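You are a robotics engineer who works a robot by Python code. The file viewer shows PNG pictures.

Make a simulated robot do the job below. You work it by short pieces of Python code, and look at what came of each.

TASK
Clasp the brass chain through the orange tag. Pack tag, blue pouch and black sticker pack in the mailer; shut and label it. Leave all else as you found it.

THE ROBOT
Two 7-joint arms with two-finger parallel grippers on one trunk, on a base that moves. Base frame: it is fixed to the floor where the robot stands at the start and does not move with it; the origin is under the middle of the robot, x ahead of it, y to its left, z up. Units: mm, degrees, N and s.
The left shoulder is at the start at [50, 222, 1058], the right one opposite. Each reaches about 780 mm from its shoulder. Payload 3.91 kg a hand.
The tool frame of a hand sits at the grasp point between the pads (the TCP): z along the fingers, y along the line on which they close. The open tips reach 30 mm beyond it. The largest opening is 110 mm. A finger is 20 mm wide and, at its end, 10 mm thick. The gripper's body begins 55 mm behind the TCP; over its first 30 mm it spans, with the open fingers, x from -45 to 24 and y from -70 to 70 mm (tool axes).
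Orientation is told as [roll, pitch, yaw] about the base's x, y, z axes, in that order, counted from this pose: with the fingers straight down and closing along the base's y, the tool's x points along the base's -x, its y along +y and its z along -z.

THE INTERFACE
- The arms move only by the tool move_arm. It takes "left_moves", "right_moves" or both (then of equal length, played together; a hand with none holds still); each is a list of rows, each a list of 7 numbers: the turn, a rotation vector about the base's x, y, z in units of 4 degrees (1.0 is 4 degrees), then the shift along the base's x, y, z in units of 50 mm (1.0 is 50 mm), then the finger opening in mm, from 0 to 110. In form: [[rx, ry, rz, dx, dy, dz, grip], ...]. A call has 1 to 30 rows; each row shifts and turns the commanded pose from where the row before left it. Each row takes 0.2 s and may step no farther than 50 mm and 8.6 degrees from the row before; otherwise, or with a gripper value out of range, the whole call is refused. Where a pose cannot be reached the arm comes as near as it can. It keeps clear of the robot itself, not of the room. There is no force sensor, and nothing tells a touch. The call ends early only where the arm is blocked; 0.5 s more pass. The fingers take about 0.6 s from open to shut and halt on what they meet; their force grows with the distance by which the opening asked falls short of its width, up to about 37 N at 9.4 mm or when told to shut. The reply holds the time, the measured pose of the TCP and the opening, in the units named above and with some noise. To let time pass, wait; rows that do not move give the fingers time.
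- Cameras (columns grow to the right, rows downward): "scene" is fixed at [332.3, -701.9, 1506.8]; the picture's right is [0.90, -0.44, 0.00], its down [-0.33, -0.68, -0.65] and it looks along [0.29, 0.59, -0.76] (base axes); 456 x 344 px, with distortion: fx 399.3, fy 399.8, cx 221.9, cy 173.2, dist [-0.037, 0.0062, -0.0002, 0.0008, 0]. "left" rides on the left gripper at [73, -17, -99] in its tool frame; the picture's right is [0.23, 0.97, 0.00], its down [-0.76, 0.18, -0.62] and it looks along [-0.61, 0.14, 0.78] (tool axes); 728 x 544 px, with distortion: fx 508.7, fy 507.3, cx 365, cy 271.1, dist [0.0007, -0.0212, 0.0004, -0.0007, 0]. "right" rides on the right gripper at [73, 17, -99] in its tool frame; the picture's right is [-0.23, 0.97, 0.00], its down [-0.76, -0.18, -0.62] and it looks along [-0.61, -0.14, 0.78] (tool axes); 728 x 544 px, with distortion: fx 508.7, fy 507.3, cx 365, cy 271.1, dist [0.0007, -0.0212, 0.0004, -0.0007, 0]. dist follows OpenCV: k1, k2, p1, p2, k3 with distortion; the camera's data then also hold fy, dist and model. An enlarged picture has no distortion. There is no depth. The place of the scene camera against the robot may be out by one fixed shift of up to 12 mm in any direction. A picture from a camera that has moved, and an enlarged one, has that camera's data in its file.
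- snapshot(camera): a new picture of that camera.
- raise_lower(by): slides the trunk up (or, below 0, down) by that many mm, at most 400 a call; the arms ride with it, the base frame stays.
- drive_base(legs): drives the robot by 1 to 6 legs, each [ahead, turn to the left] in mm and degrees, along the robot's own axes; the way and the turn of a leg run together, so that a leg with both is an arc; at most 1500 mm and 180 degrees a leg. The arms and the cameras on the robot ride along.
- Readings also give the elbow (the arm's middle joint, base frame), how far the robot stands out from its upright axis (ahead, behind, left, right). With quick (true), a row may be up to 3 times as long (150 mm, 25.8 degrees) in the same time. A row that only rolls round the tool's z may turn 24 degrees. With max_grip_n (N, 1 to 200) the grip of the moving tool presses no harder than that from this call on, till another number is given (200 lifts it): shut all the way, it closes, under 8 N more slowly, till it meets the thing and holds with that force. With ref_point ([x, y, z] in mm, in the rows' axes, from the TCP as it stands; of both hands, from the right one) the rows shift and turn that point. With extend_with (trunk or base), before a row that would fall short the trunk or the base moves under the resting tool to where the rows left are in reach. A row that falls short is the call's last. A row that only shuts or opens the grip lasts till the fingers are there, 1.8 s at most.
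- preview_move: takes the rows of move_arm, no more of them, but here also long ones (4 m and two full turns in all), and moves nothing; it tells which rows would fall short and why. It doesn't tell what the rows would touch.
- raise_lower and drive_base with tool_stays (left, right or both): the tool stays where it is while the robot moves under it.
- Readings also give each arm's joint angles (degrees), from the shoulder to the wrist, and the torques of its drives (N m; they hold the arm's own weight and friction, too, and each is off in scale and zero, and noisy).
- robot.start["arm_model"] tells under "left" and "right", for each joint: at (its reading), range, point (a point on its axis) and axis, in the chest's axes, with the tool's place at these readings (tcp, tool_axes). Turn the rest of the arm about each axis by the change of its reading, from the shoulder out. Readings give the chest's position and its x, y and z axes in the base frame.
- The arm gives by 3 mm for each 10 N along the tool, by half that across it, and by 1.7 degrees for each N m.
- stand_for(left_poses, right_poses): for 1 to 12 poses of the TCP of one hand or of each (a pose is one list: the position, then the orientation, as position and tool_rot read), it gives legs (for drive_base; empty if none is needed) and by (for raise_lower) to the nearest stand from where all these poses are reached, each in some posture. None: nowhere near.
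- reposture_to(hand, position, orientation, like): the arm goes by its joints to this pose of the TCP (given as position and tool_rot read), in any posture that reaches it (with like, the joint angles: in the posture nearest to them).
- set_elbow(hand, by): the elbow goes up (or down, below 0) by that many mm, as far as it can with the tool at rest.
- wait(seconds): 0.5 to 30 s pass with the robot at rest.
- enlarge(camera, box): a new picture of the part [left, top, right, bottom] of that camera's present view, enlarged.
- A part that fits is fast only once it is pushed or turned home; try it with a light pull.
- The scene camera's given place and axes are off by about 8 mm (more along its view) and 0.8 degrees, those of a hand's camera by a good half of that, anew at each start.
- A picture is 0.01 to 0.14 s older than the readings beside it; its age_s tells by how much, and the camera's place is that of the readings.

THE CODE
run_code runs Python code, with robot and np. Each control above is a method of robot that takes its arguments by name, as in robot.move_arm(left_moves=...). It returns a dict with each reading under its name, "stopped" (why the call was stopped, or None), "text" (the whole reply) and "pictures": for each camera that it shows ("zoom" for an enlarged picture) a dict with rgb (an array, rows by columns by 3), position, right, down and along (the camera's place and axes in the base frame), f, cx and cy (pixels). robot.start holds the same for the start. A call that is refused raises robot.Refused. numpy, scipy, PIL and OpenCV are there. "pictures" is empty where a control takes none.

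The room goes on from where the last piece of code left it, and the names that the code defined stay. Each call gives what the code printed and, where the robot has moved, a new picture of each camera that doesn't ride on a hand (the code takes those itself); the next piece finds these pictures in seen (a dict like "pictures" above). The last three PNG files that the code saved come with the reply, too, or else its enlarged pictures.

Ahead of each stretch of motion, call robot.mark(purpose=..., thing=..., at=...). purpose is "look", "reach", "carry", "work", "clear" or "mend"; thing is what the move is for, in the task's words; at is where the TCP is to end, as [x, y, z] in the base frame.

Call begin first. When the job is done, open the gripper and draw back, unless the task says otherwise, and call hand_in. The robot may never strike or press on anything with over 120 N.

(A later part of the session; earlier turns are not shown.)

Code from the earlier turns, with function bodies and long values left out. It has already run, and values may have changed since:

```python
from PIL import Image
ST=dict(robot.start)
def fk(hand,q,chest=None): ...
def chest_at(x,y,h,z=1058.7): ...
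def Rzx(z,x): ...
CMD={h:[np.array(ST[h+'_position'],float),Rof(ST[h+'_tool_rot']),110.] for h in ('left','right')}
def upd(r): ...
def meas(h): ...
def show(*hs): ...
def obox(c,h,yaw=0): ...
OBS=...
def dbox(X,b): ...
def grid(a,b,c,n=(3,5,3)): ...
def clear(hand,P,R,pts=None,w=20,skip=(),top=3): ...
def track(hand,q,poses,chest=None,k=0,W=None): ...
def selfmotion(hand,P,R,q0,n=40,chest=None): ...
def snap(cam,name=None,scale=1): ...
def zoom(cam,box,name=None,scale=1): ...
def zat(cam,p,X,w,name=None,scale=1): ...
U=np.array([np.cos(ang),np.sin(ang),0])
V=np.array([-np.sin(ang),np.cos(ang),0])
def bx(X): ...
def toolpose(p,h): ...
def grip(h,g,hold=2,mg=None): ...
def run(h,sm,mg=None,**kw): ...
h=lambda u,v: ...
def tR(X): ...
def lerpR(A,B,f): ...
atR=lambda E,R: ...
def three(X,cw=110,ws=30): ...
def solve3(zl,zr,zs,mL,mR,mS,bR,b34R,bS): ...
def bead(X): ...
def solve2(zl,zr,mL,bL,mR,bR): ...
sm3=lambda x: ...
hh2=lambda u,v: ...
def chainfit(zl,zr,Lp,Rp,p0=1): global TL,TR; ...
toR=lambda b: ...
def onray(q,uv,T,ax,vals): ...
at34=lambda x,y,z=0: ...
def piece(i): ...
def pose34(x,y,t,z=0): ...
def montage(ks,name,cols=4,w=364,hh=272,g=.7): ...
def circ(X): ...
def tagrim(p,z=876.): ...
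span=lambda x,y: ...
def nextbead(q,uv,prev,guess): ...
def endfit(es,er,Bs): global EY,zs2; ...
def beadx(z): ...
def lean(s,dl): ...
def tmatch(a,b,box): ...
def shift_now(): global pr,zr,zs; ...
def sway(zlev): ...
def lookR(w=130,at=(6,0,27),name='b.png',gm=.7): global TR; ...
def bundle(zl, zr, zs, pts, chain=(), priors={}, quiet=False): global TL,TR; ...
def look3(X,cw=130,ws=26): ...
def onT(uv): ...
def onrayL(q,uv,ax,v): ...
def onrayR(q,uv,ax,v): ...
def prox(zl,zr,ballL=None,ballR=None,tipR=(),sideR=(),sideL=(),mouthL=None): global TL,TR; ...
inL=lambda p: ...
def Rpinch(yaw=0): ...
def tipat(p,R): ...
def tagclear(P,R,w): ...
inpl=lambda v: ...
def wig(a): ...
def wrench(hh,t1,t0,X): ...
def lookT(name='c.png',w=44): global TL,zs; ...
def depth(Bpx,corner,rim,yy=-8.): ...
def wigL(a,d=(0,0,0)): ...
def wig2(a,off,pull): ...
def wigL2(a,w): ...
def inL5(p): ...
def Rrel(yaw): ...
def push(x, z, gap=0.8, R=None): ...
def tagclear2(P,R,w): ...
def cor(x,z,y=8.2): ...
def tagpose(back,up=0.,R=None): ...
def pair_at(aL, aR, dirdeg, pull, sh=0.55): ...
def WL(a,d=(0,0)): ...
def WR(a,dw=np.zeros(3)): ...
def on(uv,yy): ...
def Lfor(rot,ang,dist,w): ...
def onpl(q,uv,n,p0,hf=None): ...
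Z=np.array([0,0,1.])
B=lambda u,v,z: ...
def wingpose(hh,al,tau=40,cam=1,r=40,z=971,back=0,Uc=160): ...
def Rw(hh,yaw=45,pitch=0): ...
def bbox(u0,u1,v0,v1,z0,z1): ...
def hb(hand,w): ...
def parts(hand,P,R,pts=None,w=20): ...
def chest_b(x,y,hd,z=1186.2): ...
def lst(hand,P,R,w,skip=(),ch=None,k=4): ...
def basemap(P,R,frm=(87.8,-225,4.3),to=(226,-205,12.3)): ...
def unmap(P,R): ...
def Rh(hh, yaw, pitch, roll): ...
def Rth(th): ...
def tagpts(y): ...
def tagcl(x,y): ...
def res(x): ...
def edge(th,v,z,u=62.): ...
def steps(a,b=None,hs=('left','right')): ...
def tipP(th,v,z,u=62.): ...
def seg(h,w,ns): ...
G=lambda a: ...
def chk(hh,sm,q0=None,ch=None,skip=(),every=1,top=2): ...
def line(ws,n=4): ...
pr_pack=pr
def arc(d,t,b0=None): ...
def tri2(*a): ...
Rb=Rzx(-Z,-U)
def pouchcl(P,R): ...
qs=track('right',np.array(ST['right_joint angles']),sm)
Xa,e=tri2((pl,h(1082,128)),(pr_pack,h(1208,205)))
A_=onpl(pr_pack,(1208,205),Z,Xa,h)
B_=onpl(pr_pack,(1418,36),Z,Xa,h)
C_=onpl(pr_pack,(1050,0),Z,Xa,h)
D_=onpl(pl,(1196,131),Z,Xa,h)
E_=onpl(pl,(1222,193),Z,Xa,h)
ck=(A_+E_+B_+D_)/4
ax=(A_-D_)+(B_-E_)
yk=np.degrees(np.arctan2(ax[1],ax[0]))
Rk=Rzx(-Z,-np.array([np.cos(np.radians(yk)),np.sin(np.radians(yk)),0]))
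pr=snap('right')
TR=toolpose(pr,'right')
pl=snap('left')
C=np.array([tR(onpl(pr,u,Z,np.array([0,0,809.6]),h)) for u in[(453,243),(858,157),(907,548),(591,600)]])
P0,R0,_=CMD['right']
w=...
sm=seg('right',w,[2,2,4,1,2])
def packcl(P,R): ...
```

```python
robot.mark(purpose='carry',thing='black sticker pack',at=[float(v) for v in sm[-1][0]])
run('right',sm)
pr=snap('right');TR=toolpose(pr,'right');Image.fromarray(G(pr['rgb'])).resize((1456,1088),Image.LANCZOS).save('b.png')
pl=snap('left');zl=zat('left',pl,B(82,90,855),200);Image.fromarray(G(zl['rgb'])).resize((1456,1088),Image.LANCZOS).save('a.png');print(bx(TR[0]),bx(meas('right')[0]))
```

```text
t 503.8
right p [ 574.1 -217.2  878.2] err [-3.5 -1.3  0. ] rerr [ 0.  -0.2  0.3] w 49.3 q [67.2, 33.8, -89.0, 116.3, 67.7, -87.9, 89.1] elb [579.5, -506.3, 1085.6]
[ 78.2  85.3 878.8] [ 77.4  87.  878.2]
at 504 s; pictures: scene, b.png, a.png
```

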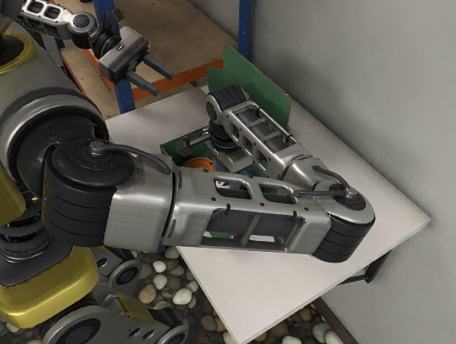

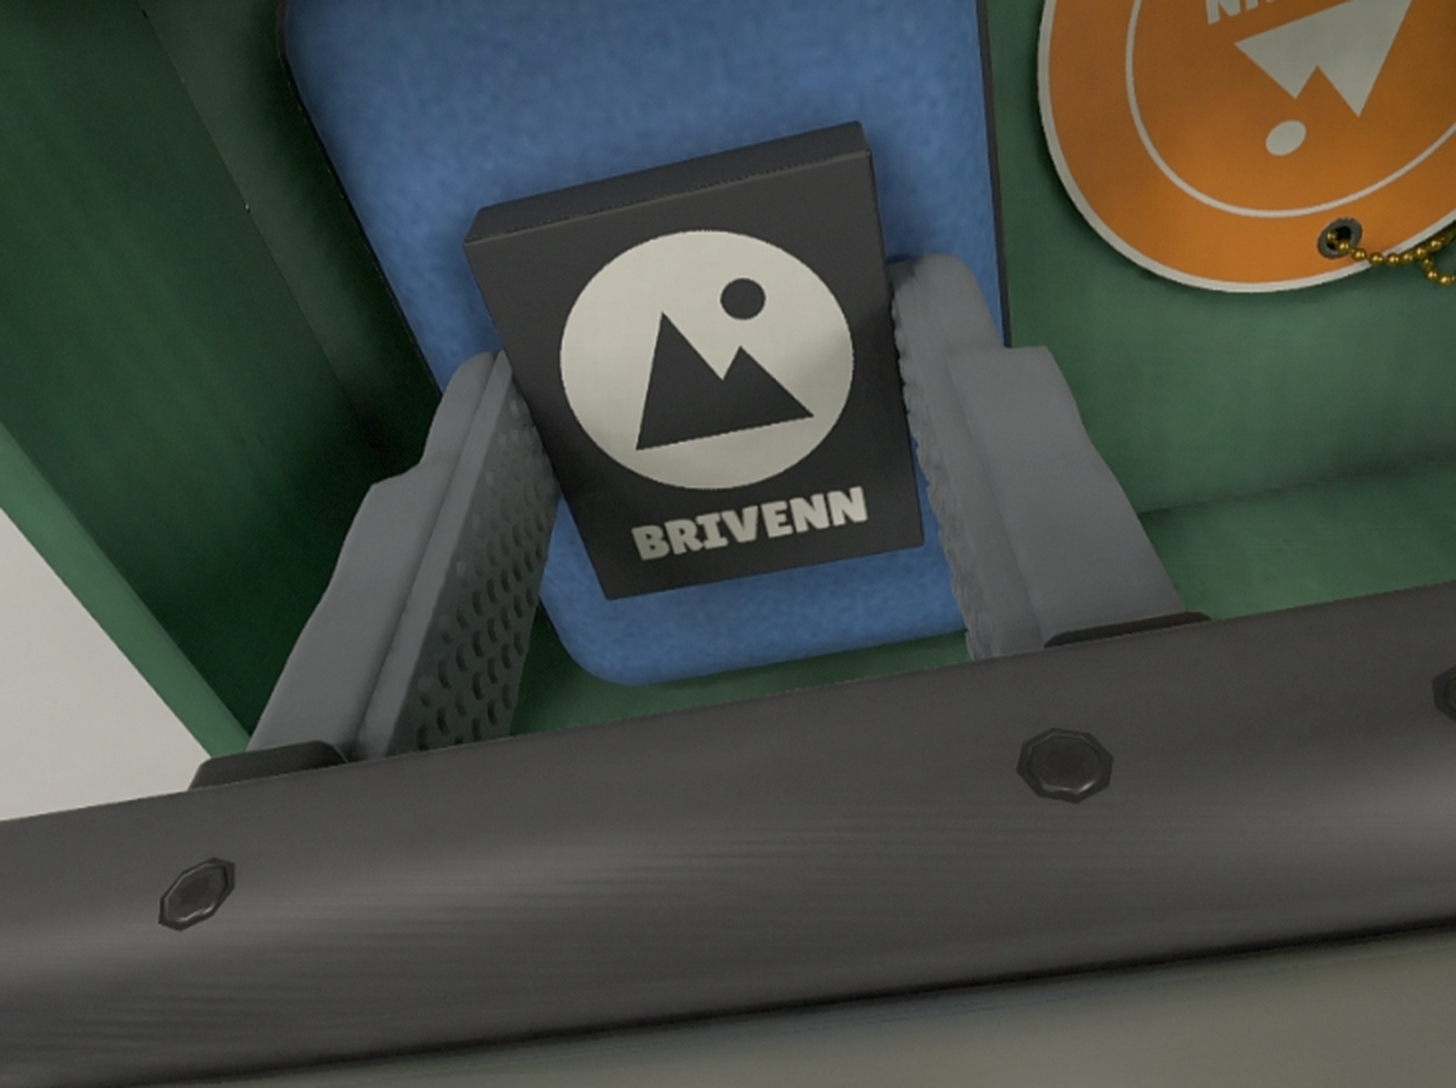

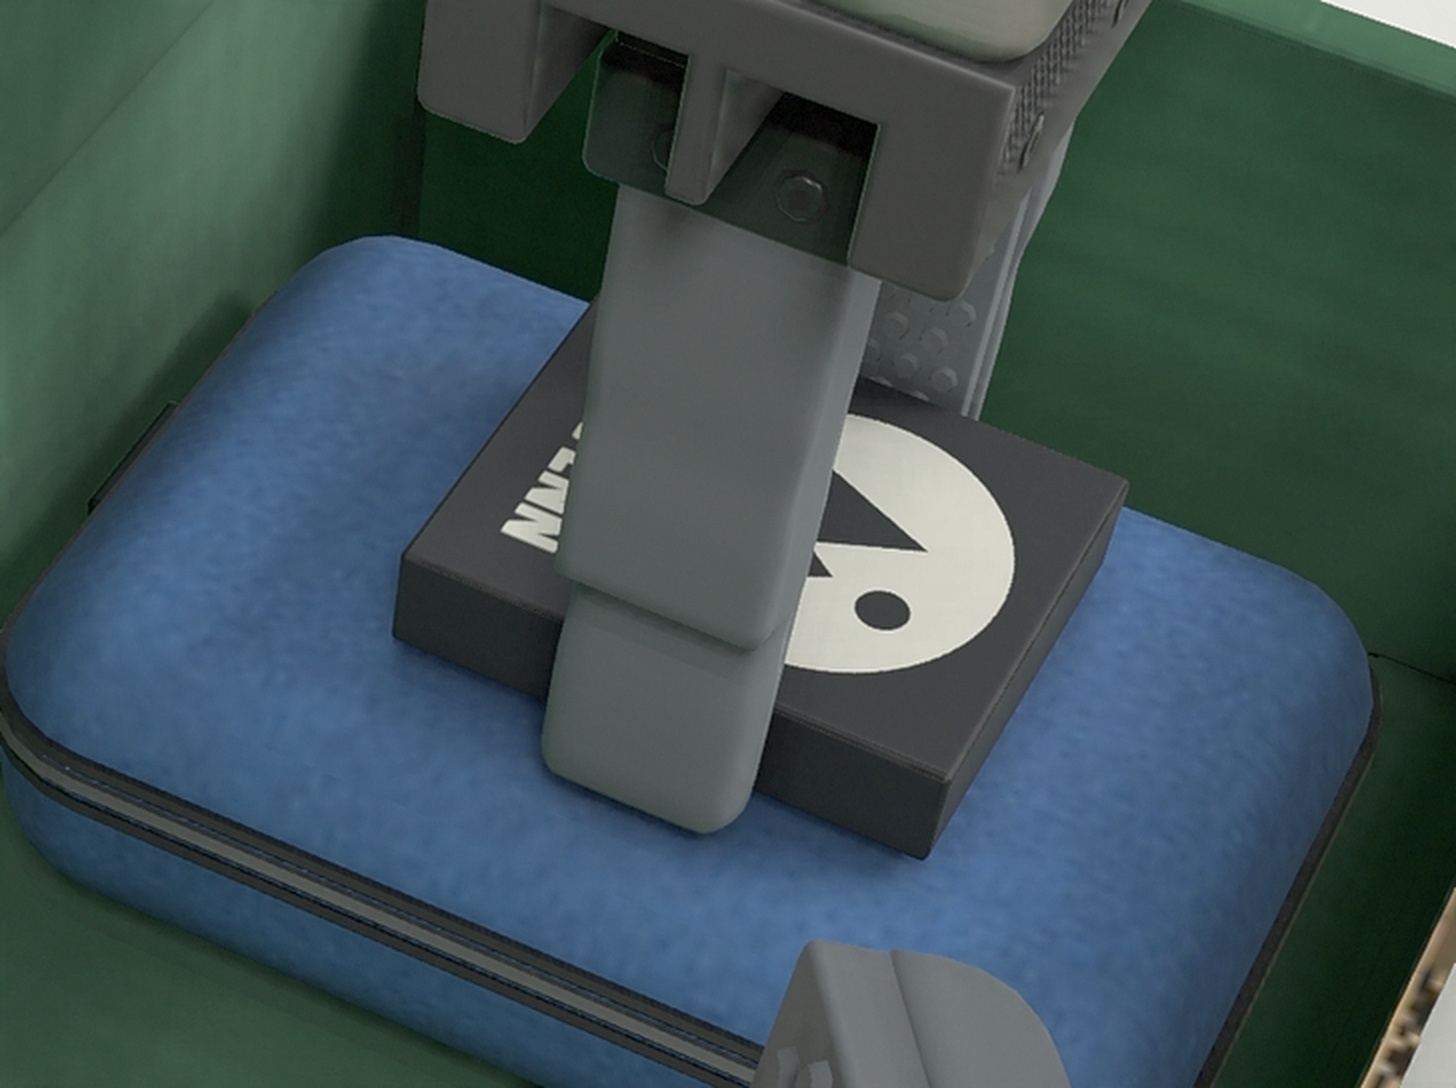

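```python
OBS['pack']=bbox(50,112,60,112,846,857)
def tipat(R,X): return X-R[:,2]*30
print('left holder')
for yw,pt in[(35,15),(50,15),(50,25)]:
    R=Rh('left',yw,pt,90);P=tipat(R,B(150,185,950));print(yw,pt)
    sm=seg('left',[(tipat(R,B(110,215,965)),R,0.),(P,R,0.)],[11,2]);qe=chk('left',sm,every=3,top=2)
    for q in selfmotion('left',P,R,qe)[::4]: print('      ',q.round(),fk('left',q)[2][3].round(),clear('left',P,R,fk('left',q)[2],0,('lid','flap','wingL','wingL2','back'),1))
```

```text
left holder
35 15
0 [  36.  302. 1009.] [ 14.  82. -41. 138. 123. -14. 104.] [ 185.  312. 1136.] [(32, 'wrist', 'post'), (36, 'fore', 'post')] 
3 [ 52. 280. 997.] [ 22.  74. -51. 141.  49. -16. 153.] [ 207.  306. 1102.] [(62, 'fore', 'post'), (65, 'tipB', 'wingL')] 
6 [ 67. 258. 986.] [ 15.  62. -47. 142.  21. -29. 150.] [ 219.  281. 1041.] [(53, 'tipB', 'lid'), (53, 'tipB', 'wingL')] 
9 [ 84. 236. 975.] [ 13.  51. -51. 139.  -1. -35. 139.] [230. 249. 994.] [(40, 'tipB', 'lid'), (42, 'tipB', 'wingL')] 
12 [126. 202. 958.] [ 19.  40. -56. 128.  -4. -36. 133.] [271. 213. 963.] [(-2, 'tipB', 'lid'), (0, 'tipA', 'lid')] 
       [ 43.  47. -82. 128. -19. -40. 164.] [ 326.  251. 1027.] [(29, 'body', 'sideL')]
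       [ 24.  42. -60. 128.  -7. -37. 140.] [282. 223. 975.] [(29, 'body', 'sideL')]
       [  8.  32. -43. 128.   7. -37. 113.] [241. 174. 930.] [(29, 'body', 'sideL')]
       [ -3.  17. -29. 128.  21. -41.  84.] [206.  98. 898.] [(29, 'body', 'sideL')]
       [-12.  -3. -16. 128.  31. -51.  56.] [186.  -8. 890.] [(29, 'body', 'sideL')]
50 15
0 [  36.  302. 1009.] [ 12.  82. -39. 137. 126. -15. 100.] [ 185.  312. 1134.] [(30, 'wrist', 'post'), (34, 'fore', 'post')] 
3 [ 53. 282. 997.] [ 24.  75. -52. 137.  84. -13. 117.] [ 208.  307. 1105.] [(46, 'fore', 'post'), (49, 'wrist', 'post')] 
6 [ 71. 262. 986.] [ 21.  66. -50. 136.  53. -16. 120.] [ 223.  292. 1063.] [(52, 'tipB', 'lid'), (52, 'tipB', 'wingL')] 
9 [ 88. 241. 975.] [ 20.  58. -51. 132.  36. -18. 109.] [ 238.  273. 1028.] [(39, 'tipB', 'lid'), (42, 'tipA', 'lid')] 
12 [131. 207. 958.] [ 27.  46. -57. 122.  34. -20. 104.] [283. 243. 996.] [(-4, 'tipB', 'lid'), (-2, 'tipA', 'lid')] 
       [ 54.  52. -88. 122. -15. -17. 166.] [ 331.  272. 1069.] [(21, 'fore', 'post')]
       [ 42.  51. -75. 122.   7. -16. 138.] [ 310.  264. 1039.] [(29, 'body', 'sideL')]
       [ 30.  48. -61. 122.  29. -19. 110.] [ 289.  249. 1006.] [(29, 'body', 'sideL')]
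       [ 16.  40. -44. 122.  47. -27.  84.] [261. 215. 962.] [(29, 'body', 'sideL')]
       [  4.  24. -25. 122.  55. -43.  62.] [231. 139. 912.] [(29, 'body', 'sideL')]
       [ -4.   1.  -9. 122.  53. -63.  44.] [221.  23. 887.] [(29, 'body', 'sideL')]
50 25
0 [  36.  302. 1009.] [ 13.  82. -40. 137. 125. -16. 102.] [ 186.  312. 1134.] [(29, 'wrist', 'post'), (33, 'fore', 'post')] 
3 [ 54. 281. 999.] [ 26.  74. -51. 137.  85. -19. 119.] [ 213.  307. 1104.] [(41, 'fore', 'post'), (46, 'wrist', 'post')] 
6 [ 71. 261. 989.] [ 28.  66. -52. 136.  60. -26. 119.] [ 238.  295. 1070.] [(48, 'fore', 'post'), (51, 'tipB', 'lid')] 
9 [ 90. 240. 979.] [ 30.  58. -55. 135.  42. -32. 110.] [ 263.  278. 1040.] [(38, 'tipB', 'lid'), (41, 'tipB', 'wingL')] 
12 [133. 206. 963.] [ 34.  46. -59. 125.  39. -35. 105.] [ 308.  245. 1010.] [(-3, 'tipB', 'lid'), (-2, 'tipA', 'lid')] 
       [  78.   49. -109.  125.    0.  -23.  166.] [ 374.  272. 1137.] [(-3, 'fore', 'post')]
       [ 62.  51. -90. 125.  18. -25. 140.] [ 350.  272. 1091.] [(10, 'fore', 'post')]
       [ 44.  49. -70. 125.  33. -31. 116.] [ 323.  260. 1039.] [(29, 'fore', 'post')]
       [ 25.  41. -48. 125.  43. -41.  95.] [292. 223. 978.] [(47, 'body', 'sideL')]
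       [ 10.  24. -28. 125.  46. -56.  74.] [261. 144. 917.] [(47, 'body', 'sideL')]
       [  2.   1. -12. 125.  42. -74.  54.] [249.  26. 888.] [(47, 'body', 'sideL')]
at 504 s; pictures: none, as the robot has not moved
```

```python
def flapP(gam,back=0.,tau=45,side=1,tipv=50,r=30,Uf=158.5,zf=1032):
    g=np.radians(gam);e=Z*np.cos(g)-U*np.sin(g);n=U*np.cos(g)+Z*np.sin(g);t=np.radians(tau)
    z=V*np.sin(t)-e*np.cos(t);y=n*side;R=np.column_stack([np.cross(y,z),y,z])
    return B(Uf,tipv,zf)+e*r-z*(30+back),R
P0,R0,_=CMD['right']
for tau in(45,60):
  for side in (1,-1):
    print(tau,side);Pa,Ra=flapP(0,75,tau,side)
    CMD['right'][2]=66.
    w=[(B(70,80,945),Rb,66.),(B(60,-10,1080),lerpR(Rb,Ra,.55),50.),(Pa,Ra,30.),(*flapP(0,0,tau,side),30.)]+[(*flapP(g_,0,tau,side),3.) for g_ in(35,70,105,140)]
    sm=seg('right',w,[3,7,7,2,5,5,5,5]);steps(sm,None,('right',));qe=chk('right',sm,skip=('flap',),every=4,top=1)
CMD['right'][2]=35.
```

```text
45 1
right 39 rows, max turn 7.9 max step 30.2
0 [ 79.  86. 891.] [ 68.  34. -88. 117.  70. -89.  90.] [ 585. -506. 1091.] [(8, 'tipA', 'pack')] 
4 [ 68.  59. 977.] [ 74.  43. -77. 125.  86. -94.  99.] [ 578. -547. 1126.] [(22, 'back', 'lid')] 
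8 [  62.    6. 1056.] [ 76.  61. -63. 127. 108. -89. 112.] [ 524. -627. 1155.] [(64, 'finA', 'lid')] 
12 [ 101.  -16. 1103.] [ 76.  69. -59. 119. 119. -84. 123.] [ 497. -651. 1166.] [(53, 'tipA', 'lid')] 
16 [ 156.  -19. 1129.] [ 76.  69. -58. 110. 122. -76. 138.] [ 497. -652. 1166.] [(72, 'tipA', 'lid')] 
20 [ 146.   29. 1079.] [ 70.  69. -62. 124. 104. -57. 140.] [ 492. -653. 1152.] [(23, 'tipB', 'lid')] 
24 [ 125.   29. 1068.] [ 62.  80. -66. 141.  67. -34. 147.] [ 445. -682. 1160.] [(21, 'tipB', 'lid')] 
28 [ 111.   29. 1048.] [ -5.  70. -18. 145.  16. -21. 148.] [ 387. -683. 1078.] [(20, 'tipB', 'lid')] MISS 7
32 [ 109.   29. 1022.] [-23.  45. -11. 136. -10.   2. 127.] [ 300. -632.  983.] [(16, 'tipB', 'lid')] 
36 [ 121.   29. 1000.] [-18.  28.  -9. 116. -20.  36. 109.] [ 284. -559.  927.] [(4, 'body', 'wingR')] 
38 [126.  29. 993.] [-14.  23.  -9. 107. -22.  48. 102.] [ 296. -537.  914.] [(-3, 'body', 'wingR')] 
45 -1
right 39 rows, max turn 7.9 max step 30.2
0 [ 79.  86. 891.] [ 68.  34. -88. 117.  70. -89.  90.] [ 585. -506. 1091.] [(8, 'tipA', 'pack')] 
4 [ 68.  59. 977.] [ 76.  43. -80. 131.  78. -92.  81.] [ 578. -550. 1133.] [(31, 'back', 'lid')] 
8 [  62.    6. 1056.] [ 80.  67. -66. 141.  93. -81.  41.] [ 504. -646. 1169.] [(58, 'tipB', 'wingR2')] 
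12 [ 101.  -16. 1103.] [ 78.  75. -60. 129. 109. -73.  -3.] [ 469. -671. 1176.] [(52, 'tipB', 'lid')] 
16 [ 156.  -19. 1129.] [ 75.  68. -57. 110. 121. -76. -41.] [ 497. -651. 1164.] [(72, 'tipB', 'lid')] 
20 [ 146.   29. 1079.] [ 69.  69. -61. 124. 103. -57. -40.] [ 492. -653. 1150.] [(23, 'tipA', 'lid')] 
24 [ 125.   29. 1068.] [ 60.  80. -64. 141.  67. -35. -33.] [ 444. -682. 1158.] [(21, 'tipA', 'lid')] 
28 [ 111.   29. 1048.] [ 19.  80. -46. 145. -13. -21.   2.] [ 414. -691. 1130.] [(20, 'tipA', 'lid')] MISS 6
32 [ 109.   29. 1022.] [-18.  57. -21. 136. -97. -13.  39.] [ 340. -662. 1021.] [(16, 'tipA', 'lid')] 
36 [ 121.   29. 1000.] [  -1.   56.  -42.  116. -140.  -42.   59.] [ 382. -643. 1005.] [(5, 'tipA', 'lid')] 
38 [126.  29. 993.] [   4.   52.  -45.  107. -149.  -51.   59.] [ 393. -628.  992.] [(-3, 'body', 'wingR')] 
60 1
right 39 rows, max turn 8.4 max step 30.1
0 [ 79.  86. 891.] [ 68.  34. -88. 117.  70. -89.  90.] [ 585. -506. 1091.] [(8, 'tipA', 'pack')] 
4 [ 68.  59. 977.] [ 73.  43. -76. 125.  87. -92.  97.] [ 575. -552. 1124.] [(21, 'back', 'lid')] 
8 [  62.    6. 1056.] [ 72.  64. -62. 126. 113. -85. 105.] [ 511. -638. 1150.] [(66, 'finA', 'lid')] 
12 [ 101.  -23. 1094.] [ 69.  74. -58. 117. 128. -76. 111.] [ 472. -668. 1160.] [(49, 'tipA', 'lid')] 
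16 [ 156.  -34. 1110.] [ 66.  76. -58. 109. 137. -64. 119.] [ 461. -674. 1159.] [(59, 'tipA', 'lid')] 
20 [ 148.   24. 1074.] [ 61.  74. -61. 120. 123. -45. 116.] [ 469. -668. 1145.] [(22, 'tipB', 'lid')] 
24 [ 129.   24. 1064.] [ 52.  82. -62. 132. 114. -21.  95.] [ 430. -688. 1157.] [(20, 'tipA', 'lid')] 
28 [ 117.   24. 1046.] [  3.  80. -27. 136. 150.  -4.  21.] [ 402. -694. 1125.] [(19, 'tipA', 'lid')] 
32 [ 115.   24. 1024.] [-17.  50.  -7. 129. 137. -21. -10.] [ 330. -644.  996.] [(13, 'back', 'wingR')] 
36 [ 125.   24. 1004.] [-14.  28.  -1. 114. 135. -47. -43.] [ 307. -558.  924.] [(-4, 'body', 'wingR')] 
38 [130.  24. 998.] [-10.  23.  -0. 108. 136. -56. -54.] [ 314. -534.  912.] [(-4, 'body', 'wingR')] 
60 -1
right 39 rows, max turn 8.4 max step 30.1
0 [ 79.  86. 891.] [ 68.  34. -88. 117.  70. -89.  90.] [ 585. -506. 1091.] [(8, 'tipA', 'pack')] 
4 [ 68.  59. 977.] [ 76.  45. -79. 132.  77. -91.  82.] [ 574. -556. 1132.] [(32, 'back', 'lid')] 
8 [  62.    6. 1056.] [ 77.  74. -66. 144.  91. -71.  39.] [ 477. -665. 1170.] [(57, 'tipB', 'lid')] 
12 [ 101.  -23. 1094.] [ 73.  85. -63. 131. 116. -57. -15.] [ 424. -692. 1181.] [(46, 'tipB', 'lid')] 
16 [ 156.  -34. 1110.] [ 68.  77. -62. 109. 138. -63. -61.] [ 461. -675. 1163.] [(59, 'tipB', 'lid')] 
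20 [ 148.   24. 1074.] [ 64.  74. -65. 120. 124. -44. -64.] [ 469. -668. 1149.] [(22, 'tipA', 'lid')] 
24 [ 129.   24. 1064.] [ 55.  83. -66. 132. 115. -21. -85.] [ 431. -689. 1160.] [(20, 'tipA', 'lid')] 
28 [ 117.   24. 1046.] [   4.   80.  -28.  136.  153.   -4. -162.] [ 402. -694. 1126.] [(19, 'tipA', 'lid')] 
32 [ 115.   24. 1024.] [ -18.   36.    1.  129.  113.  -33. -172.] [ 300. -597.  950.] [(15, 'tipA', 'lid')] 
36 [ 125.   24. 1004.] [ -10.    6.   15.  128.   90.  -64. -172.] [ 296. -453.  890.] [(-3, 'body', 'wingR')] MISS 34
38 [130.  24. 998.] [ -25.   84.  -31.  123.   64.   37. -137.] [ 380. -702. 1141.] [(-3, 'body', 'wingR')] MISS 119
at 504 s; pictures: none, as the robot has not moved
```

```python
bnow=list(ST['robot x, y, heading']);qR=np.array(ST['right_joint angles']);qL=np.array(ST['left_joint angles'])
def segfrom(start,w,ns,hh='right'):
    old=CMD[hh];CMD[hh]=list(start)
    try: return seg(hh,w,ns)
    finally: CMD[hh]=old
for d,t in[(-130,-8)]:
  b_=arc(d,t);ch=chest_at(b_[0]+2,b_[1],b_[2],1187);print(np.round(b_))
  for tau,side in[(45,1),(45,-1),(25,1),(25,-1),(65,1),(65,-1)]:
    print(tau,side);Pa,Ra=flapP(0,75,tau,side)
    P1,R1=B(80,60,990),lerpR(Rb,Ra,.3)
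    s1=segfrom((P0,R0,66.),[(B(74,82,940),Rb,66.),(P1,R1,50.)],[3,4]);q1=track('right',qR,s1)[-1]
    P2,R2=basemap(P1,R1,bnow,b_)
    w=[(Pa,Ra,30.),(*flapP(0,0,tau,side),30.)]+[(*flapP(g_,0,tau,side),3.) for g_ in(35,70,105,130)]
    sm=segfrom((P2,R2,50.),w,[10,2,5,5,5,4]);qe=chk('right',sm,q1,ch,skip=('flap',),every=5,top=1)
```

```text
[  88. -227.    5.]
45 1
0 [-51.   3. 998.] [ 73.  46. -71. 118.  94. -89. 106.] [ 385. -628. 1127.] [(100, 'tipA', 'front')] 
5 [  64.  -12. 1074.] [ 78.  41. -63.  88. 108. -90. 112.] [ 405. -607. 1146.] [(64, 'tipA', 'lid')] 
10 [ 159.   -0. 1112.] [ 82.  30. -61.  62. 111. -86. 121.] [ 433. -557. 1161.] [(55, 'tipA', 'lid')] 
15 [ 135.   29. 1076.] [ 71.  42. -61.  93.  95. -57. 120.] [ 395. -612. 1119.] [(22, 'tipB', 'lid')] 
20 [ 113.   29. 1053.] [ 55.  51. -62. 112.  60. -26. 120.] [ 344. -652. 1080.] [(20, 'tipB', 'lid')] 
25 [ 109.   29. 1022.] [ 29.  43. -48. 105.  22.   5. 110.] [ 294. -627.  994.] [(16, 'tipB', 'lid')] 
30 [119.  29. 999.] [ 26.  31. -45.  83.   9.  39.  94.] [ 298. -576.  959.] [(5, 'body', 'wingR')] 
45 -1
0 [-51.   3. 998.] [ 76.  50. -77. 131.  78. -83.  57.] [ 377. -642. 1143.] [(96, 'tipB', 'front')] 
5 [  64.  -12. 1074.] [ 79.  49. -66. 103.  99. -75.  -7.] [ 381. -640. 1154.] [(59, 'tipB', 'lid')] 
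10 [ 159.   -0. 1112.] [ 82.  30. -61.  62. 111. -86. -59.] [ 433. -557. 1160.] [(55, 'tipA', 'lid')] 
15 [ 135.   29. 1076.] [ 70.  42. -61.  93.  94. -58. -60.] [ 395. -612. 1118.] [(22, 'tipA', 'lid')] 
20 [ 113.   29. 1053.] [ 54.  51. -61. 112.  60. -26. -61.] [ 343. -652. 1079.] [(20, 'tipA', 'lid')] 
25 [ 109.   29. 1022.] [ 29.  43. -48. 105.  23.   5. -71.] [ 294. -627.  994.] [(16, 'tipA', 'lid')] 
30 [119.  29. 999.] [ 27.  31. -45.  83.  10.  39. -86.] [ 299. -577.  960.] [(6, 'tipA', 'lid')] 
25 1
0 [ -51.    5. 1000.] [ 75.  43. -73. 120.  90. -94. 112.] [ 398. -613. 1133.] [(99, 'tipA', 'front')] 
5 [  64.    5. 1086.] [ 84.  34. -67.  89.  99. -98. 121.] [ 425. -576. 1169.] [(66, 'tipA', 'lid')] 
10 [ 158.   20. 1127.] [ 91.  21. -66.  58.  98. -96. 128.] [ 448. -512. 1200.] [(66, 'tipA', 'lid')] 
15 [ 132.   37. 1081.] [ 81.  37. -69.  98.  76. -70. 141.] [ 417. -588. 1154.] [(25, 'tipB', 'lid')] 
20 [ 108.   37. 1056.] [ 64.  47. -73. 121.  22. -51. 160.] [ 373. -632. 1098.] [(23, 'tipA', 'lid')] 
25 [ 104.   37. 1021.] [ 21.  34. -46. 112. -52. -24. 172.] [ 272. -590.  953.] [(19, 'tipB', 'lid')] 
30 [115.  37. 995.] [  8. -21.  13.  85. -65.  55. 127.] [ 207. -336.  913.] [(-7, 'wrist', 'sideR')] 
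25 -1
0 [ -51.    5. 1000.] [ 79.  44. -78. 126.  82. -90.  56.] [ 395. -621. 1147.] [(98, 'tipB', 'front')] 
5 [  64.    5. 1086.] [ 86.  38. -70.  97.  94. -90.  -1.] [ 416. -594. 1176.] [(63, 'tipB', 'lid')] 
10 [ 158.   20. 1127.] [ 91.  21. -67.  58.  99. -96. -52.] [ 448. -512. 1201.] [(66, 'tipA', 'lid')] 
15 [ 132.   37. 1081.] [ 81.  37. -70.  98.  77. -69. -39.] [ 417. -589. 1156.] [(25, 'tipA', 'lid')] 
20 [ 108.   37. 1056.] [ 65.  47. -73. 121.  21. -51. -19.] [ 373. -632. 1100.] [(23, 'tipA', 'lid')] 
25 [ 104.   37. 1021.] [ 33.  41. -62. 112. -57. -34.   7.] [ 308. -615.  994.] [(19, 'tipA', 'lid')] 
30 [115.  37. 995.] [  33.   31.  -66.   85. -120.  -52.   50.] [ 318. -570.  968.] [(-7, 'wrist', 'sideR')] 
65 1
0 [-51.   2. 997.] [ 70.  49. -69. 116.  99. -85.  99.] [ 374. -639. 1121.] [(101, 'tipA', 'front')] 
5 [  64.  -24. 1057.] [ 71.  45. -61.  85. 119. -85. 100.] [ 387. -625. 1122.] [(61, 'finA', 'lid')] 
10 [ 158.  -15. 1092.] [ 73.  34. -57.  60. 127. -79. 109.] [ 416. -579. 1121.] [(41, 'tipA', 'lid')] 
15 [ 139.   23. 1068.] [ 61.  40. -54.  83. 119. -57.  92.] [ 385. -607. 1083.] [(20, 'tipB', 'lid')] 
20 [ 121.   23. 1050.] [ 44.  43. -44.  95. 116. -40.  57.] [ 341. -624. 1034.] [(19, 'tipA', 'lid')] 
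25 [ 118.   23. 1024.] [ 27.  31. -26.  91. 123. -43.   3.] [ 303. -579.  964.] [(4, 'back', 'wingR')] 
30 [ 126.   23. 1005.] [ 26.  18. -16.  76. 128. -61. -39.] [ 305. -521.  939.] [(-3, 'back', 'wingR')] 
65 -1
0 [-51.   2. 997.] [ 74.  55. -76. 134.  73. -75.  58.] [ 357. -662. 1139.] [(93, 'tipB', 'front')] 
5 [  64.  -24. 1057.] [ 70.  58. -65. 106. 106. -58. -17.] [ 344. -672. 1135.] [(56, 'tipB', 'lid')] 
10 [ 158.  -15. 1092.] [ 72.  34. -56.  60. 126. -80. -71.] [ 416. -578. 1119.] [(41, 'tipB', 'lid')] 
15 [ 139.   23. 1068.] [ 61.  40. -53.  83. 118. -57. -87.] [ 385. -606. 1081.] [(20, 'tipA', 'lid')] 
20 [ 121.   23. 1050.] [  43.   43.  -43.   95.  115.  -40. -123.] [ 340. -623. 1031.] [(19, 'tipA', 'lid')] 
25 [ 118.   23. 1024.] [  22.   17.   -9.   91.  102.  -58. -169.] [ 289. -516.  929.] [(15, 'tipA', 'lid')] 
30 [ 126.   23. 1005.] [  21.   16.   -8.   99.   90.  -57. -170.] [ 284. -515.  926.] [(-4, 'body', 'wingR')] MISS 36
at 504 s; pictures: none, as the robot has not moved
```

```python
for tau in(50,55,58):
    Pa,Ra=flapP(0,70,tau,1,52,35);print(tau)
    s1=segfrom((P0,R0,66.),[(B(70,80,945),Rb,66.),(B(66,-8,1075),lerpR(Rb,Ra,.55),50.),(Pa,Ra,30.)],[3,7,6]);q1=track('right',qR,s1)[-1]
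    for k in np.linspace(0,1,8)[1:]:
        b_=arc(-130*k,-8*k);ch=chest_at(b_[0]+2,b_[1],b_[2],1187);q1=track('right',q1,[(Pa,Ra)],ch)[-1]
    w=[(*flapP(0,0,tau,1,52,35),30.)]+[(*flapP(g_,0,tau,1,52,35),3.) for g_ in(22,44,66,88,110,132)]
    sm=segfrom((Pa,Ra,30.),w,[2,3,3,3,3,3,3]);qe=chk('right',sm,q1,ch,skip=('flap',),every=3,top=2)
```

```text
50
0 [ 158.   -9. 1118.] [ 83.  33. -63.  61. 118. -84. 118.] [ 428. -568. 1163.] [(62, 'tipA', 'lid'), (63, 'tipB', 'lid')] 
3 [ 147.   29. 1084.] [ 76.  36. -64.  78. 111. -67. 117.] [ 415. -587. 1136.] [(28, 'tipB', 'lid'), (29, 'tipA', 'lid')] 
6 [ 127.   29. 1075.] [ 69.  46. -63.  97.  98. -47. 112.] [ 381. -629. 1116.] [(27, 'tipA', 'lid'), (27, 'tipB', 'lid')] 
9 [ 113.   29. 1059.] [ 60.  52. -64. 109.  82. -26. 105.] [ 350. -654. 1095.] [(25, 'tipB', 'lid'), (26, 'tipA', 'lid')] 
12 [ 105.   29. 1039.] [ 49.  53. -65. 110.  65.  -5.  96.] [ 327. -658. 1066.] [(24, 'tipB', 'lid'), (25, 'tipA', 'lid')] 
15 [ 107.   29. 1018.] [ 46.  50. -71. 101.  51.  20.  86.] [ 328. -646. 1047.] [(20, 'tipB', 'lid'), (24, 'tipA', 'lid')] 
18 [116.  29. 998.] [ 45.  41. -74.  83.  38.  45.  80.] [ 343. -612. 1023.] [(6, 'body', 'wingR'), (10, 'tipB', 'lid')] 
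19 [118.  29. 996.] [ 45.  40. -74.  80.  36.  48.  79.] [ 346. -605. 1020.] [(0, 'body', 'wingR'), (8, 'body', 'wingR2')] 
55
0 [ 158.  -13. 1113.] [ 81.  34. -63.  61. 123. -82. 115.] [ 424. -576. 1154.] [(58, 'tipA', 'lid'), (59, 'tipB', 'lid')] 
3 [ 147.   27. 1082.] [ 74.  37. -63.  77. 116. -66. 112.] [ 412. -590. 1128.] [(28, 'tipB', 'lid'), (29, 'tipA', 'lid')] 
6 [ 128.   27. 1074.] [ 66.  46. -61.  95. 106. -47. 103.] [ 379. -629. 1107.] [(26, 'tipA', 'lid'), (26, 'tipB', 'lid')] 
9 [ 114.   27. 1058.] [ 56.  51. -59. 105.  98. -28.  87.] [ 347. -650. 1082.] [(25, 'tipA', 'lid'), (25, 'tipB', 'lid')] 
12 [ 108.   27. 1039.] [ 38.  48. -49. 106. 107. -17.  48.] [ 315. -643. 1029.] [(24, 'tipA', 'lid'), (24, 'tipB', 'lid')] 
15 [ 109.   27. 1018.] [ 19.  29. -24.  98. 120. -31.  -3.] [ 271. -572.  942.] [(19, 'tipB', 'lid'), (23, 'tipA', 'lid')] 
18 [ 118.   27. 1000.] [ 18.  14. -12.  82. 128. -53. -41.] [ 271. -502.  917.] [(0, 'body', 'wingR'), (8, 'back', 'wingR')] 
19 [120.  27. 997.] [ 19.  12. -11.  79. 129. -56. -46.] [ 275. -494.  917.] [(-3, 'body', 'wingR'), (6, 'back', 'wingR')] 
58
0 [ 158.  -16. 1109.] [ 79.  35. -63.  61. 125. -81. 113.] [ 421. -579. 1148.] [(56, 'tipA', 'lid'), (56, 'tipB', 'lid')] 
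3 [ 147.   27. 1081.] [ 73.  37. -63.  76. 119. -65. 109.] [ 410. -591. 1124.] [(27, 'tipB', 'lid'), (29, 'tipA', 'lid')] 
6 [ 129.   27. 1073.] [ 65.  45. -60.  93. 111. -47.  97.] [ 378. -628. 1102.] [(26, 'tipA', 'lid'), (26, 'tipB', 'lid')] 
9 [ 116.   27. 1058.] [ 54.  50. -56. 102. 106. -31.  78.] [ 347. -646. 1074.] [(25, 'tipA', 'lid'), (25, 'tipB', 'lid')] 
12 [ 109.   27. 1039.] [ 36.  45. -44. 103. 113. -23.  41.] [ 314. -635. 1018.] [(24, 'tipA', 'lid'), (24, 'tipB', 'lid')] 
15 [ 110.   27. 1019.] [ 21.  30. -25.  96. 122. -35.  -4.] [ 279. -575.  947.] [(19, 'back', 'wingR'), (19, 'tipB', 'lid')] 
18 [ 119.   27. 1001.] [ 20.  16. -14.  80. 128. -54. -40.] [ 280. -511.  923.] [(-4, 'body', 'wingR'), (4, 'back', 'wingR')] 
19 [121.  27. 998.] [ 21.  14. -13.  78. 129. -57. -45.] [ 284. -504.  923.] [(-3, 'body', 'wingR'), (2, 'back', 'wingR')]
at 504 s; pictures: none, as the robot has not moved
```

```python
FP=lambda g,back=0.:flapP(g,back,57,1,52,35)
Pa,Ra=FP(0,70)
CMD['right'][2]=66.
sm=[(P0,R0,66.)]+seg('right',[(B(70,82,945),Rb,66.),(B(66,-12,1070),lerpR(Rb,Ra,.55),50.),(Pa,Ra,30.)],[2,6,5]);steps(sm,None,('right',))
qe=chk('right',sm,every=2,top=2)
qs=track('right',qR,sm);assert min(clear('right',x[0],x[1],fk('right',q)[2],x[2],('pack','pouch'),1)[0][0] for x,q in zip(sm,qs))>10
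robot.mark(purpose='reach',thing='mailer',at=[float(v) for v in Pa])
run('right',sm)
pr=snap('right');TR=toolpose(pr,'right');Image.fromarray(G(pr['rgb'])).resize((1456,1088),Image.LANCZOS).save('b.png')
pl=snap('left');Image.fromarray(G(pl['rgb'])).resize((1456,1088),Image.LANCZOS).save('a.png')
```

```text
right 14 rows, max turn 10.2 max step 35.4
0 [ 81.  88. 878.] [ 67.  33. -89. 115.  68. -88.  89.] [ 584. -504. 1085.] [(1, 'tipA', 'pouch'), (1, 'tipB', 'pouch')] 
2 [ 72.  81. 933.] [ 72.  35. -84. 121.  75. -94.  92.] [ 589. -511. 1109.] [(26, 'back', 'flap'), (26, 'back', 'lid')] 
4 [ 69.  53. 983.] [ 73.  46. -74. 125.  90. -92.  98.] [ 570. -561. 1126.] [(11, 'back', 'flap'), (18, 'back', 'lid')] 
6 [  67.   19. 1029.] [ 72.  58. -66. 125. 105. -87. 103.] [ 533. -616. 1141.] [(13, 'body', 'flap'), (21, 'house', 'flap')] 
8 [  72.  -11. 1070.] [ 71.  70. -60. 123. 119. -82. 108.] [ 491. -655. 1156.] [(32, 'body', 'flap'), (45, 'finA', 'flap')] 
10 [ 109.  -21. 1094.] [ 70.  73. -58. 116. 126. -76. 114.] [ 478. -664. 1159.] [(20, 'finA', 'flap'), (20, 'tipA', 'flap')] 
12 [ 149.  -30. 1116.] [ 69.  74. -58. 110. 132. -69. 122.] [ 471. -668. 1160.] [(16, 'tipA', 'flap'), (29, 'tipB', 'flap')] 
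13 [ 158.  -32. 1121.] [ 69.  74. -57. 108. 134. -67. 125.] [ 470. -669. 1160.] [(23, 'tipA', 'flap'), (25, 'tipB', 'flap')] 
Traceback (most recent call last):
  File "code364", line 6, in <module>
    qs=track('right',qR,sm);assert min(clear('right',x[0],x[1],fk('right',q)[2],x[2],('pack','pouch'),1)[0][0] for x,q in zip(sm,qs))>10
                                   ^^^^^^^^^^^^^^^^^^^^^^^^^^^^^^^^^^^^^^^^^^^^^^^^^^^^^^^^^^^^^^^^^^^^^^^^^^^^^^^^^^^^^^^^^^^^^^^^^^^^^
AssertionError
at 504 s; pictures: none, as the robot has not moved
```

```python
sm=[(P0,R0,66.)]+seg('right',[(B(66,82,945),Rb,66.),(B(48,5,1045),lerpR(Rb,Ra,.45),50.),(B(100,-40,1112),lerpR(Rb,Ra,.8),30.),(Pa,Ra,30.)],[2,6,5,3]);steps(sm,None,('right',))
qs=track('right',qR,sm);cl=[clear('right',x[0],x[1],fk('right',q)[2],x[2],('pack','pouch'),1)[0][0] for x,q in zip(sm,qs)];print(cl,qs[-1].round(),max(q[3] for q in qs));assert min(cl)>14
robot.mark(purpose='reach',thing='mailer',at=[float(v) for v in Pa])
run('right',sm)
pr=snap('right');TR=toolpose(pr,'right');Image.fromarray(G(pr['rgb'])).resize((1456,1088),Image.LANCZOS).save('b.png')
pl=snap('left');Image.fromarray(G(pl['rgb'])).resize((1456,1088),Image.LANCZOS).save('a.png')
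```

```text
right 17 rows, max turn 8.3 max step 34.8
[17, 21, 29, 27, 23, 20, 22, 28, 25, 24, 40, 46, 45, 33, 20, 21, 23] [ 69.  75. -58. 108. 134. -67. 124.] 129.00879108593014
t 507.9
right p [ 662.5 -330.4 1122.7] err [-4.5 -3.3  1.2] rerr [-0.1  0.  -0. ] w 30.1 q [67.4, 75.2, -56.2, 109.1, 133.6, -67.3, 124.5] elb [465.3, -669.6, 1162.5]
at 508 s; pictures: scene, b.png, a.png
```

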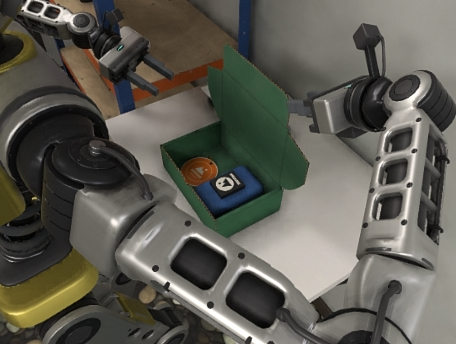

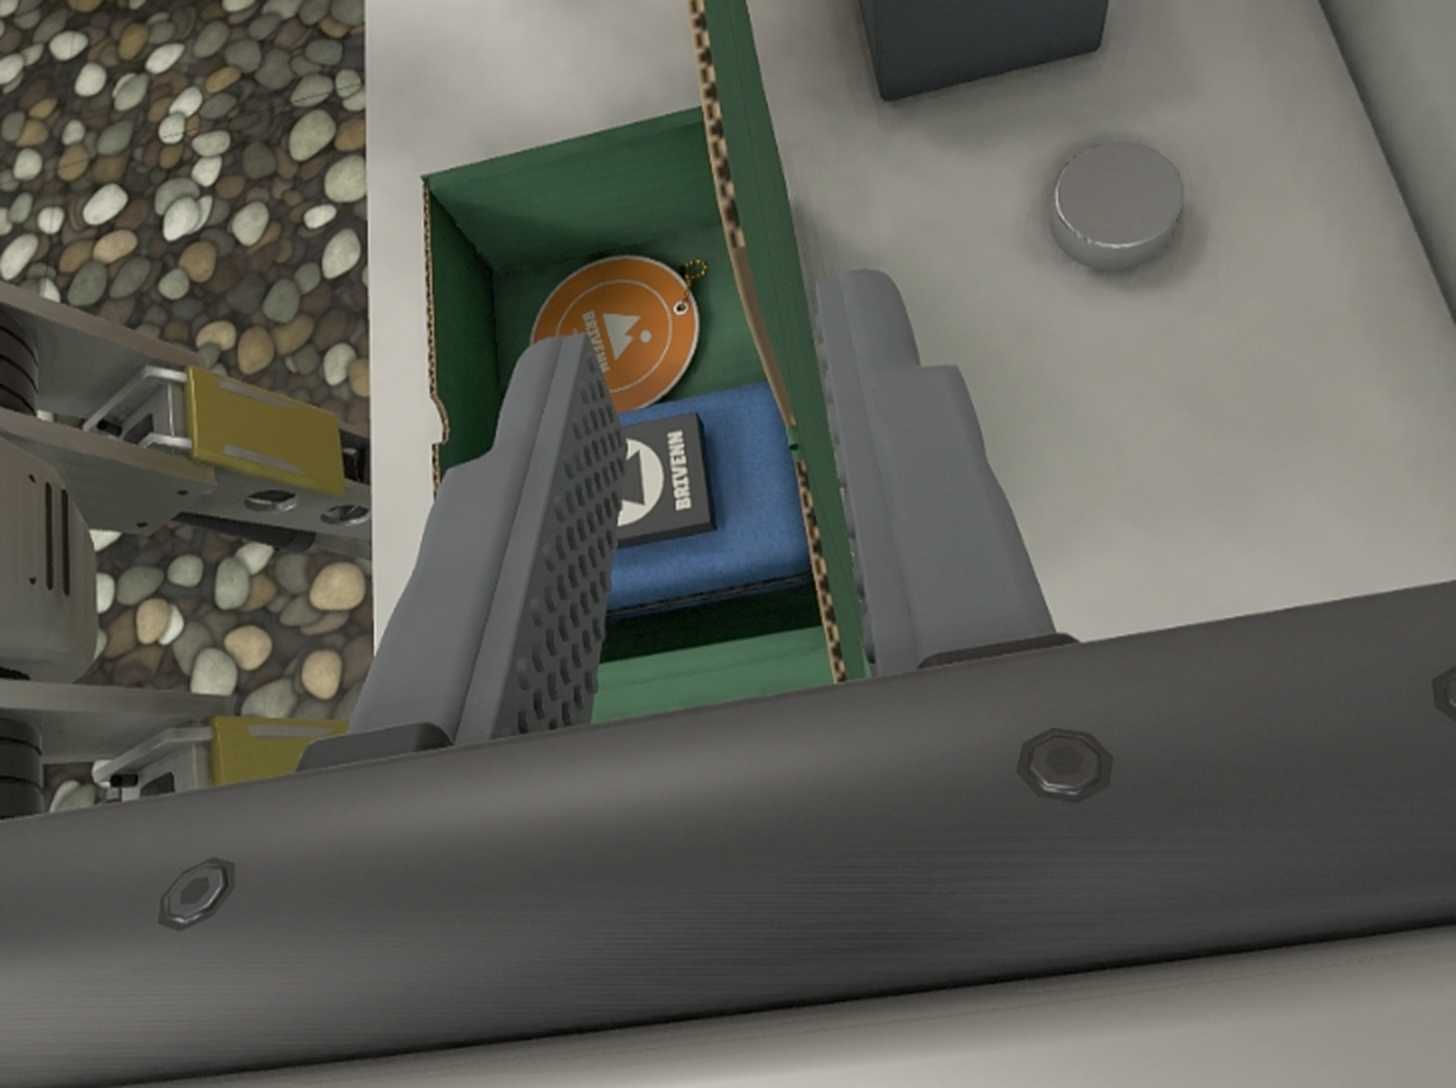

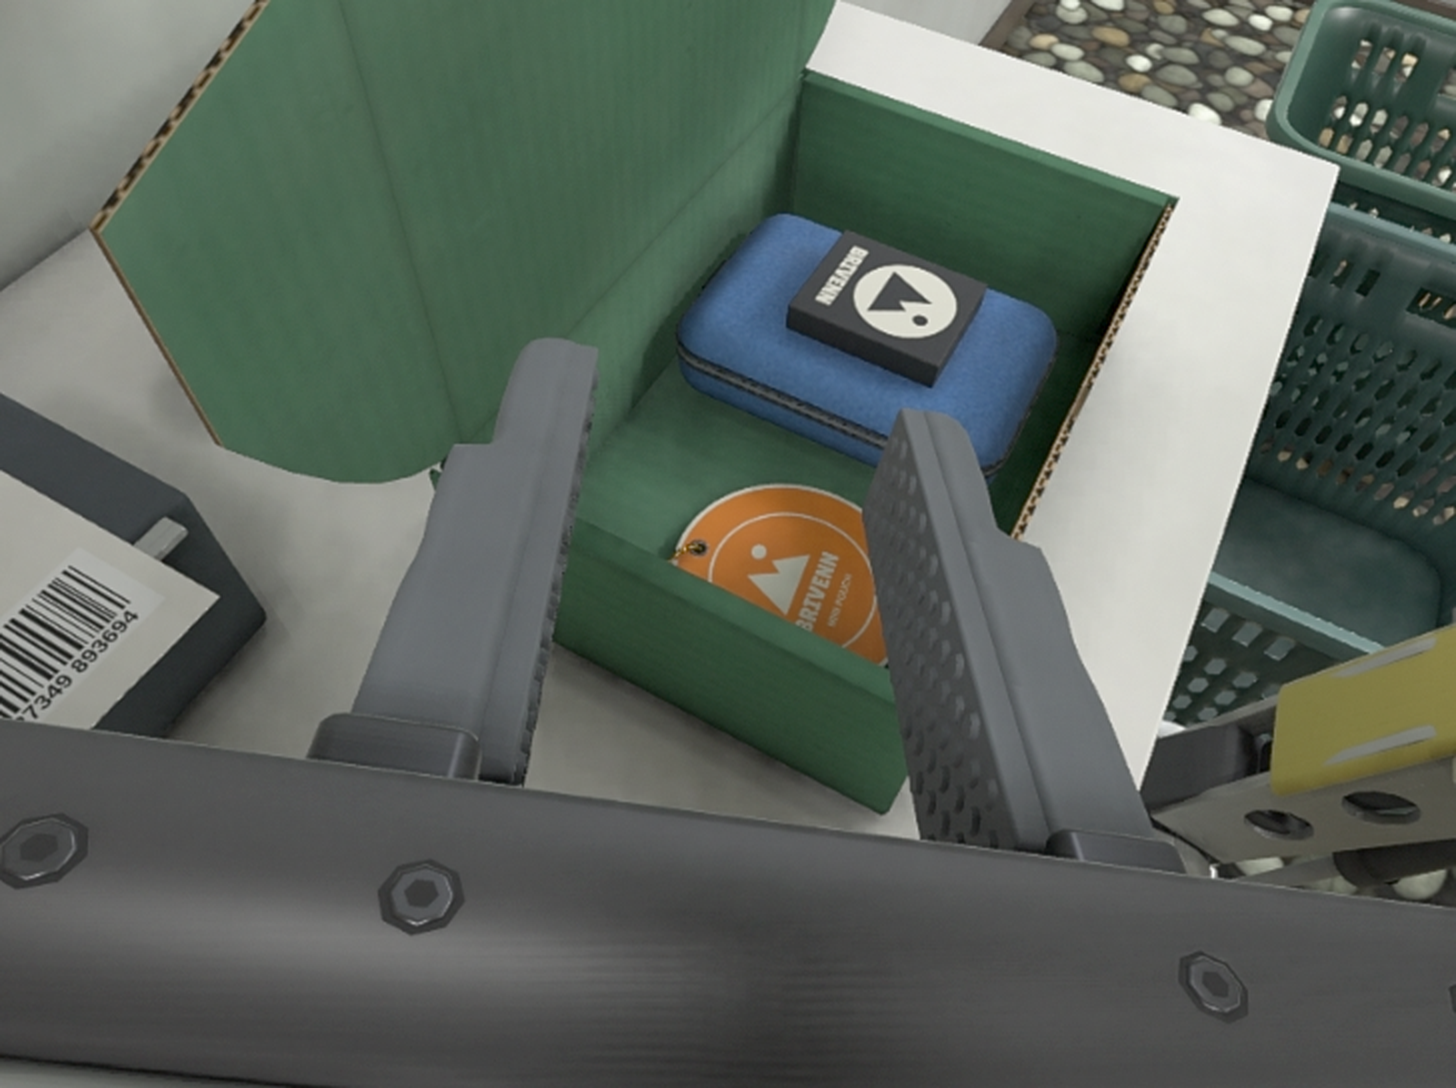

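```python
zr=zat('right',pr,B(105,205,806),60);Image.fromarray(G(zr['rgb'])).resize((1092,816),Image.LANCZOS).save('a.png')
robot.mark(purpose='reach',thing='mailer',at=[float(v) for v in Pa])
b0=list(ST['robot x, y, heading']);m0=meas('right')
r=upd(robot.drive_base(legs=[[-130,-8]],tool_stays='right'));print(r['stopped'],ST['robot x, y, heading'],ST['chest position'],ST['t'])
print(meas('right')[0]-m0[0]);show('left','right')
pr=snap('right');TR=toolpose(pr,'right');Image.fromarray(G(pr['rgb'])).resize((1456,1088),Image.LANCZOS).save('b.png')
ps=snap('scene');zs=zoom('scene',[190,30,330,210]);Image.fromarray(G(zs['rgb'])).resize((zs['rgb'].shape[1]*3,zs['rgb'].shape[0]*3),Image.LANCZOS).save('c.png')
```

```text
None [90.3, -225.8, 4.3] [90.8, -225.5, 1188.5] 511.4
[0.8 0.4 0.7]
left p [ 403.   -62.9 1008.7] err [-104.4  -58.7   -1.9] rerr [-0.1 -0.1 -8.2] w 42.2 q [7.9, 82.6, -35.6, 136.5, 135.0, -16.5, 94.9] elb [121.7, 292.6, 1143.1]
right p [ 663.3 -330.  1123.4] err [-3.7 -2.9  1.9] rerr [-0.2 -0.2  0.1] w 30.1 q [80.3, 36.5, -61.7, 61.2, 124.7, -83.5, 113.1] elb [416.1, -591.2, 1153.4]
at 511 s; pictures: scene, a.png, b.png, c.png
```

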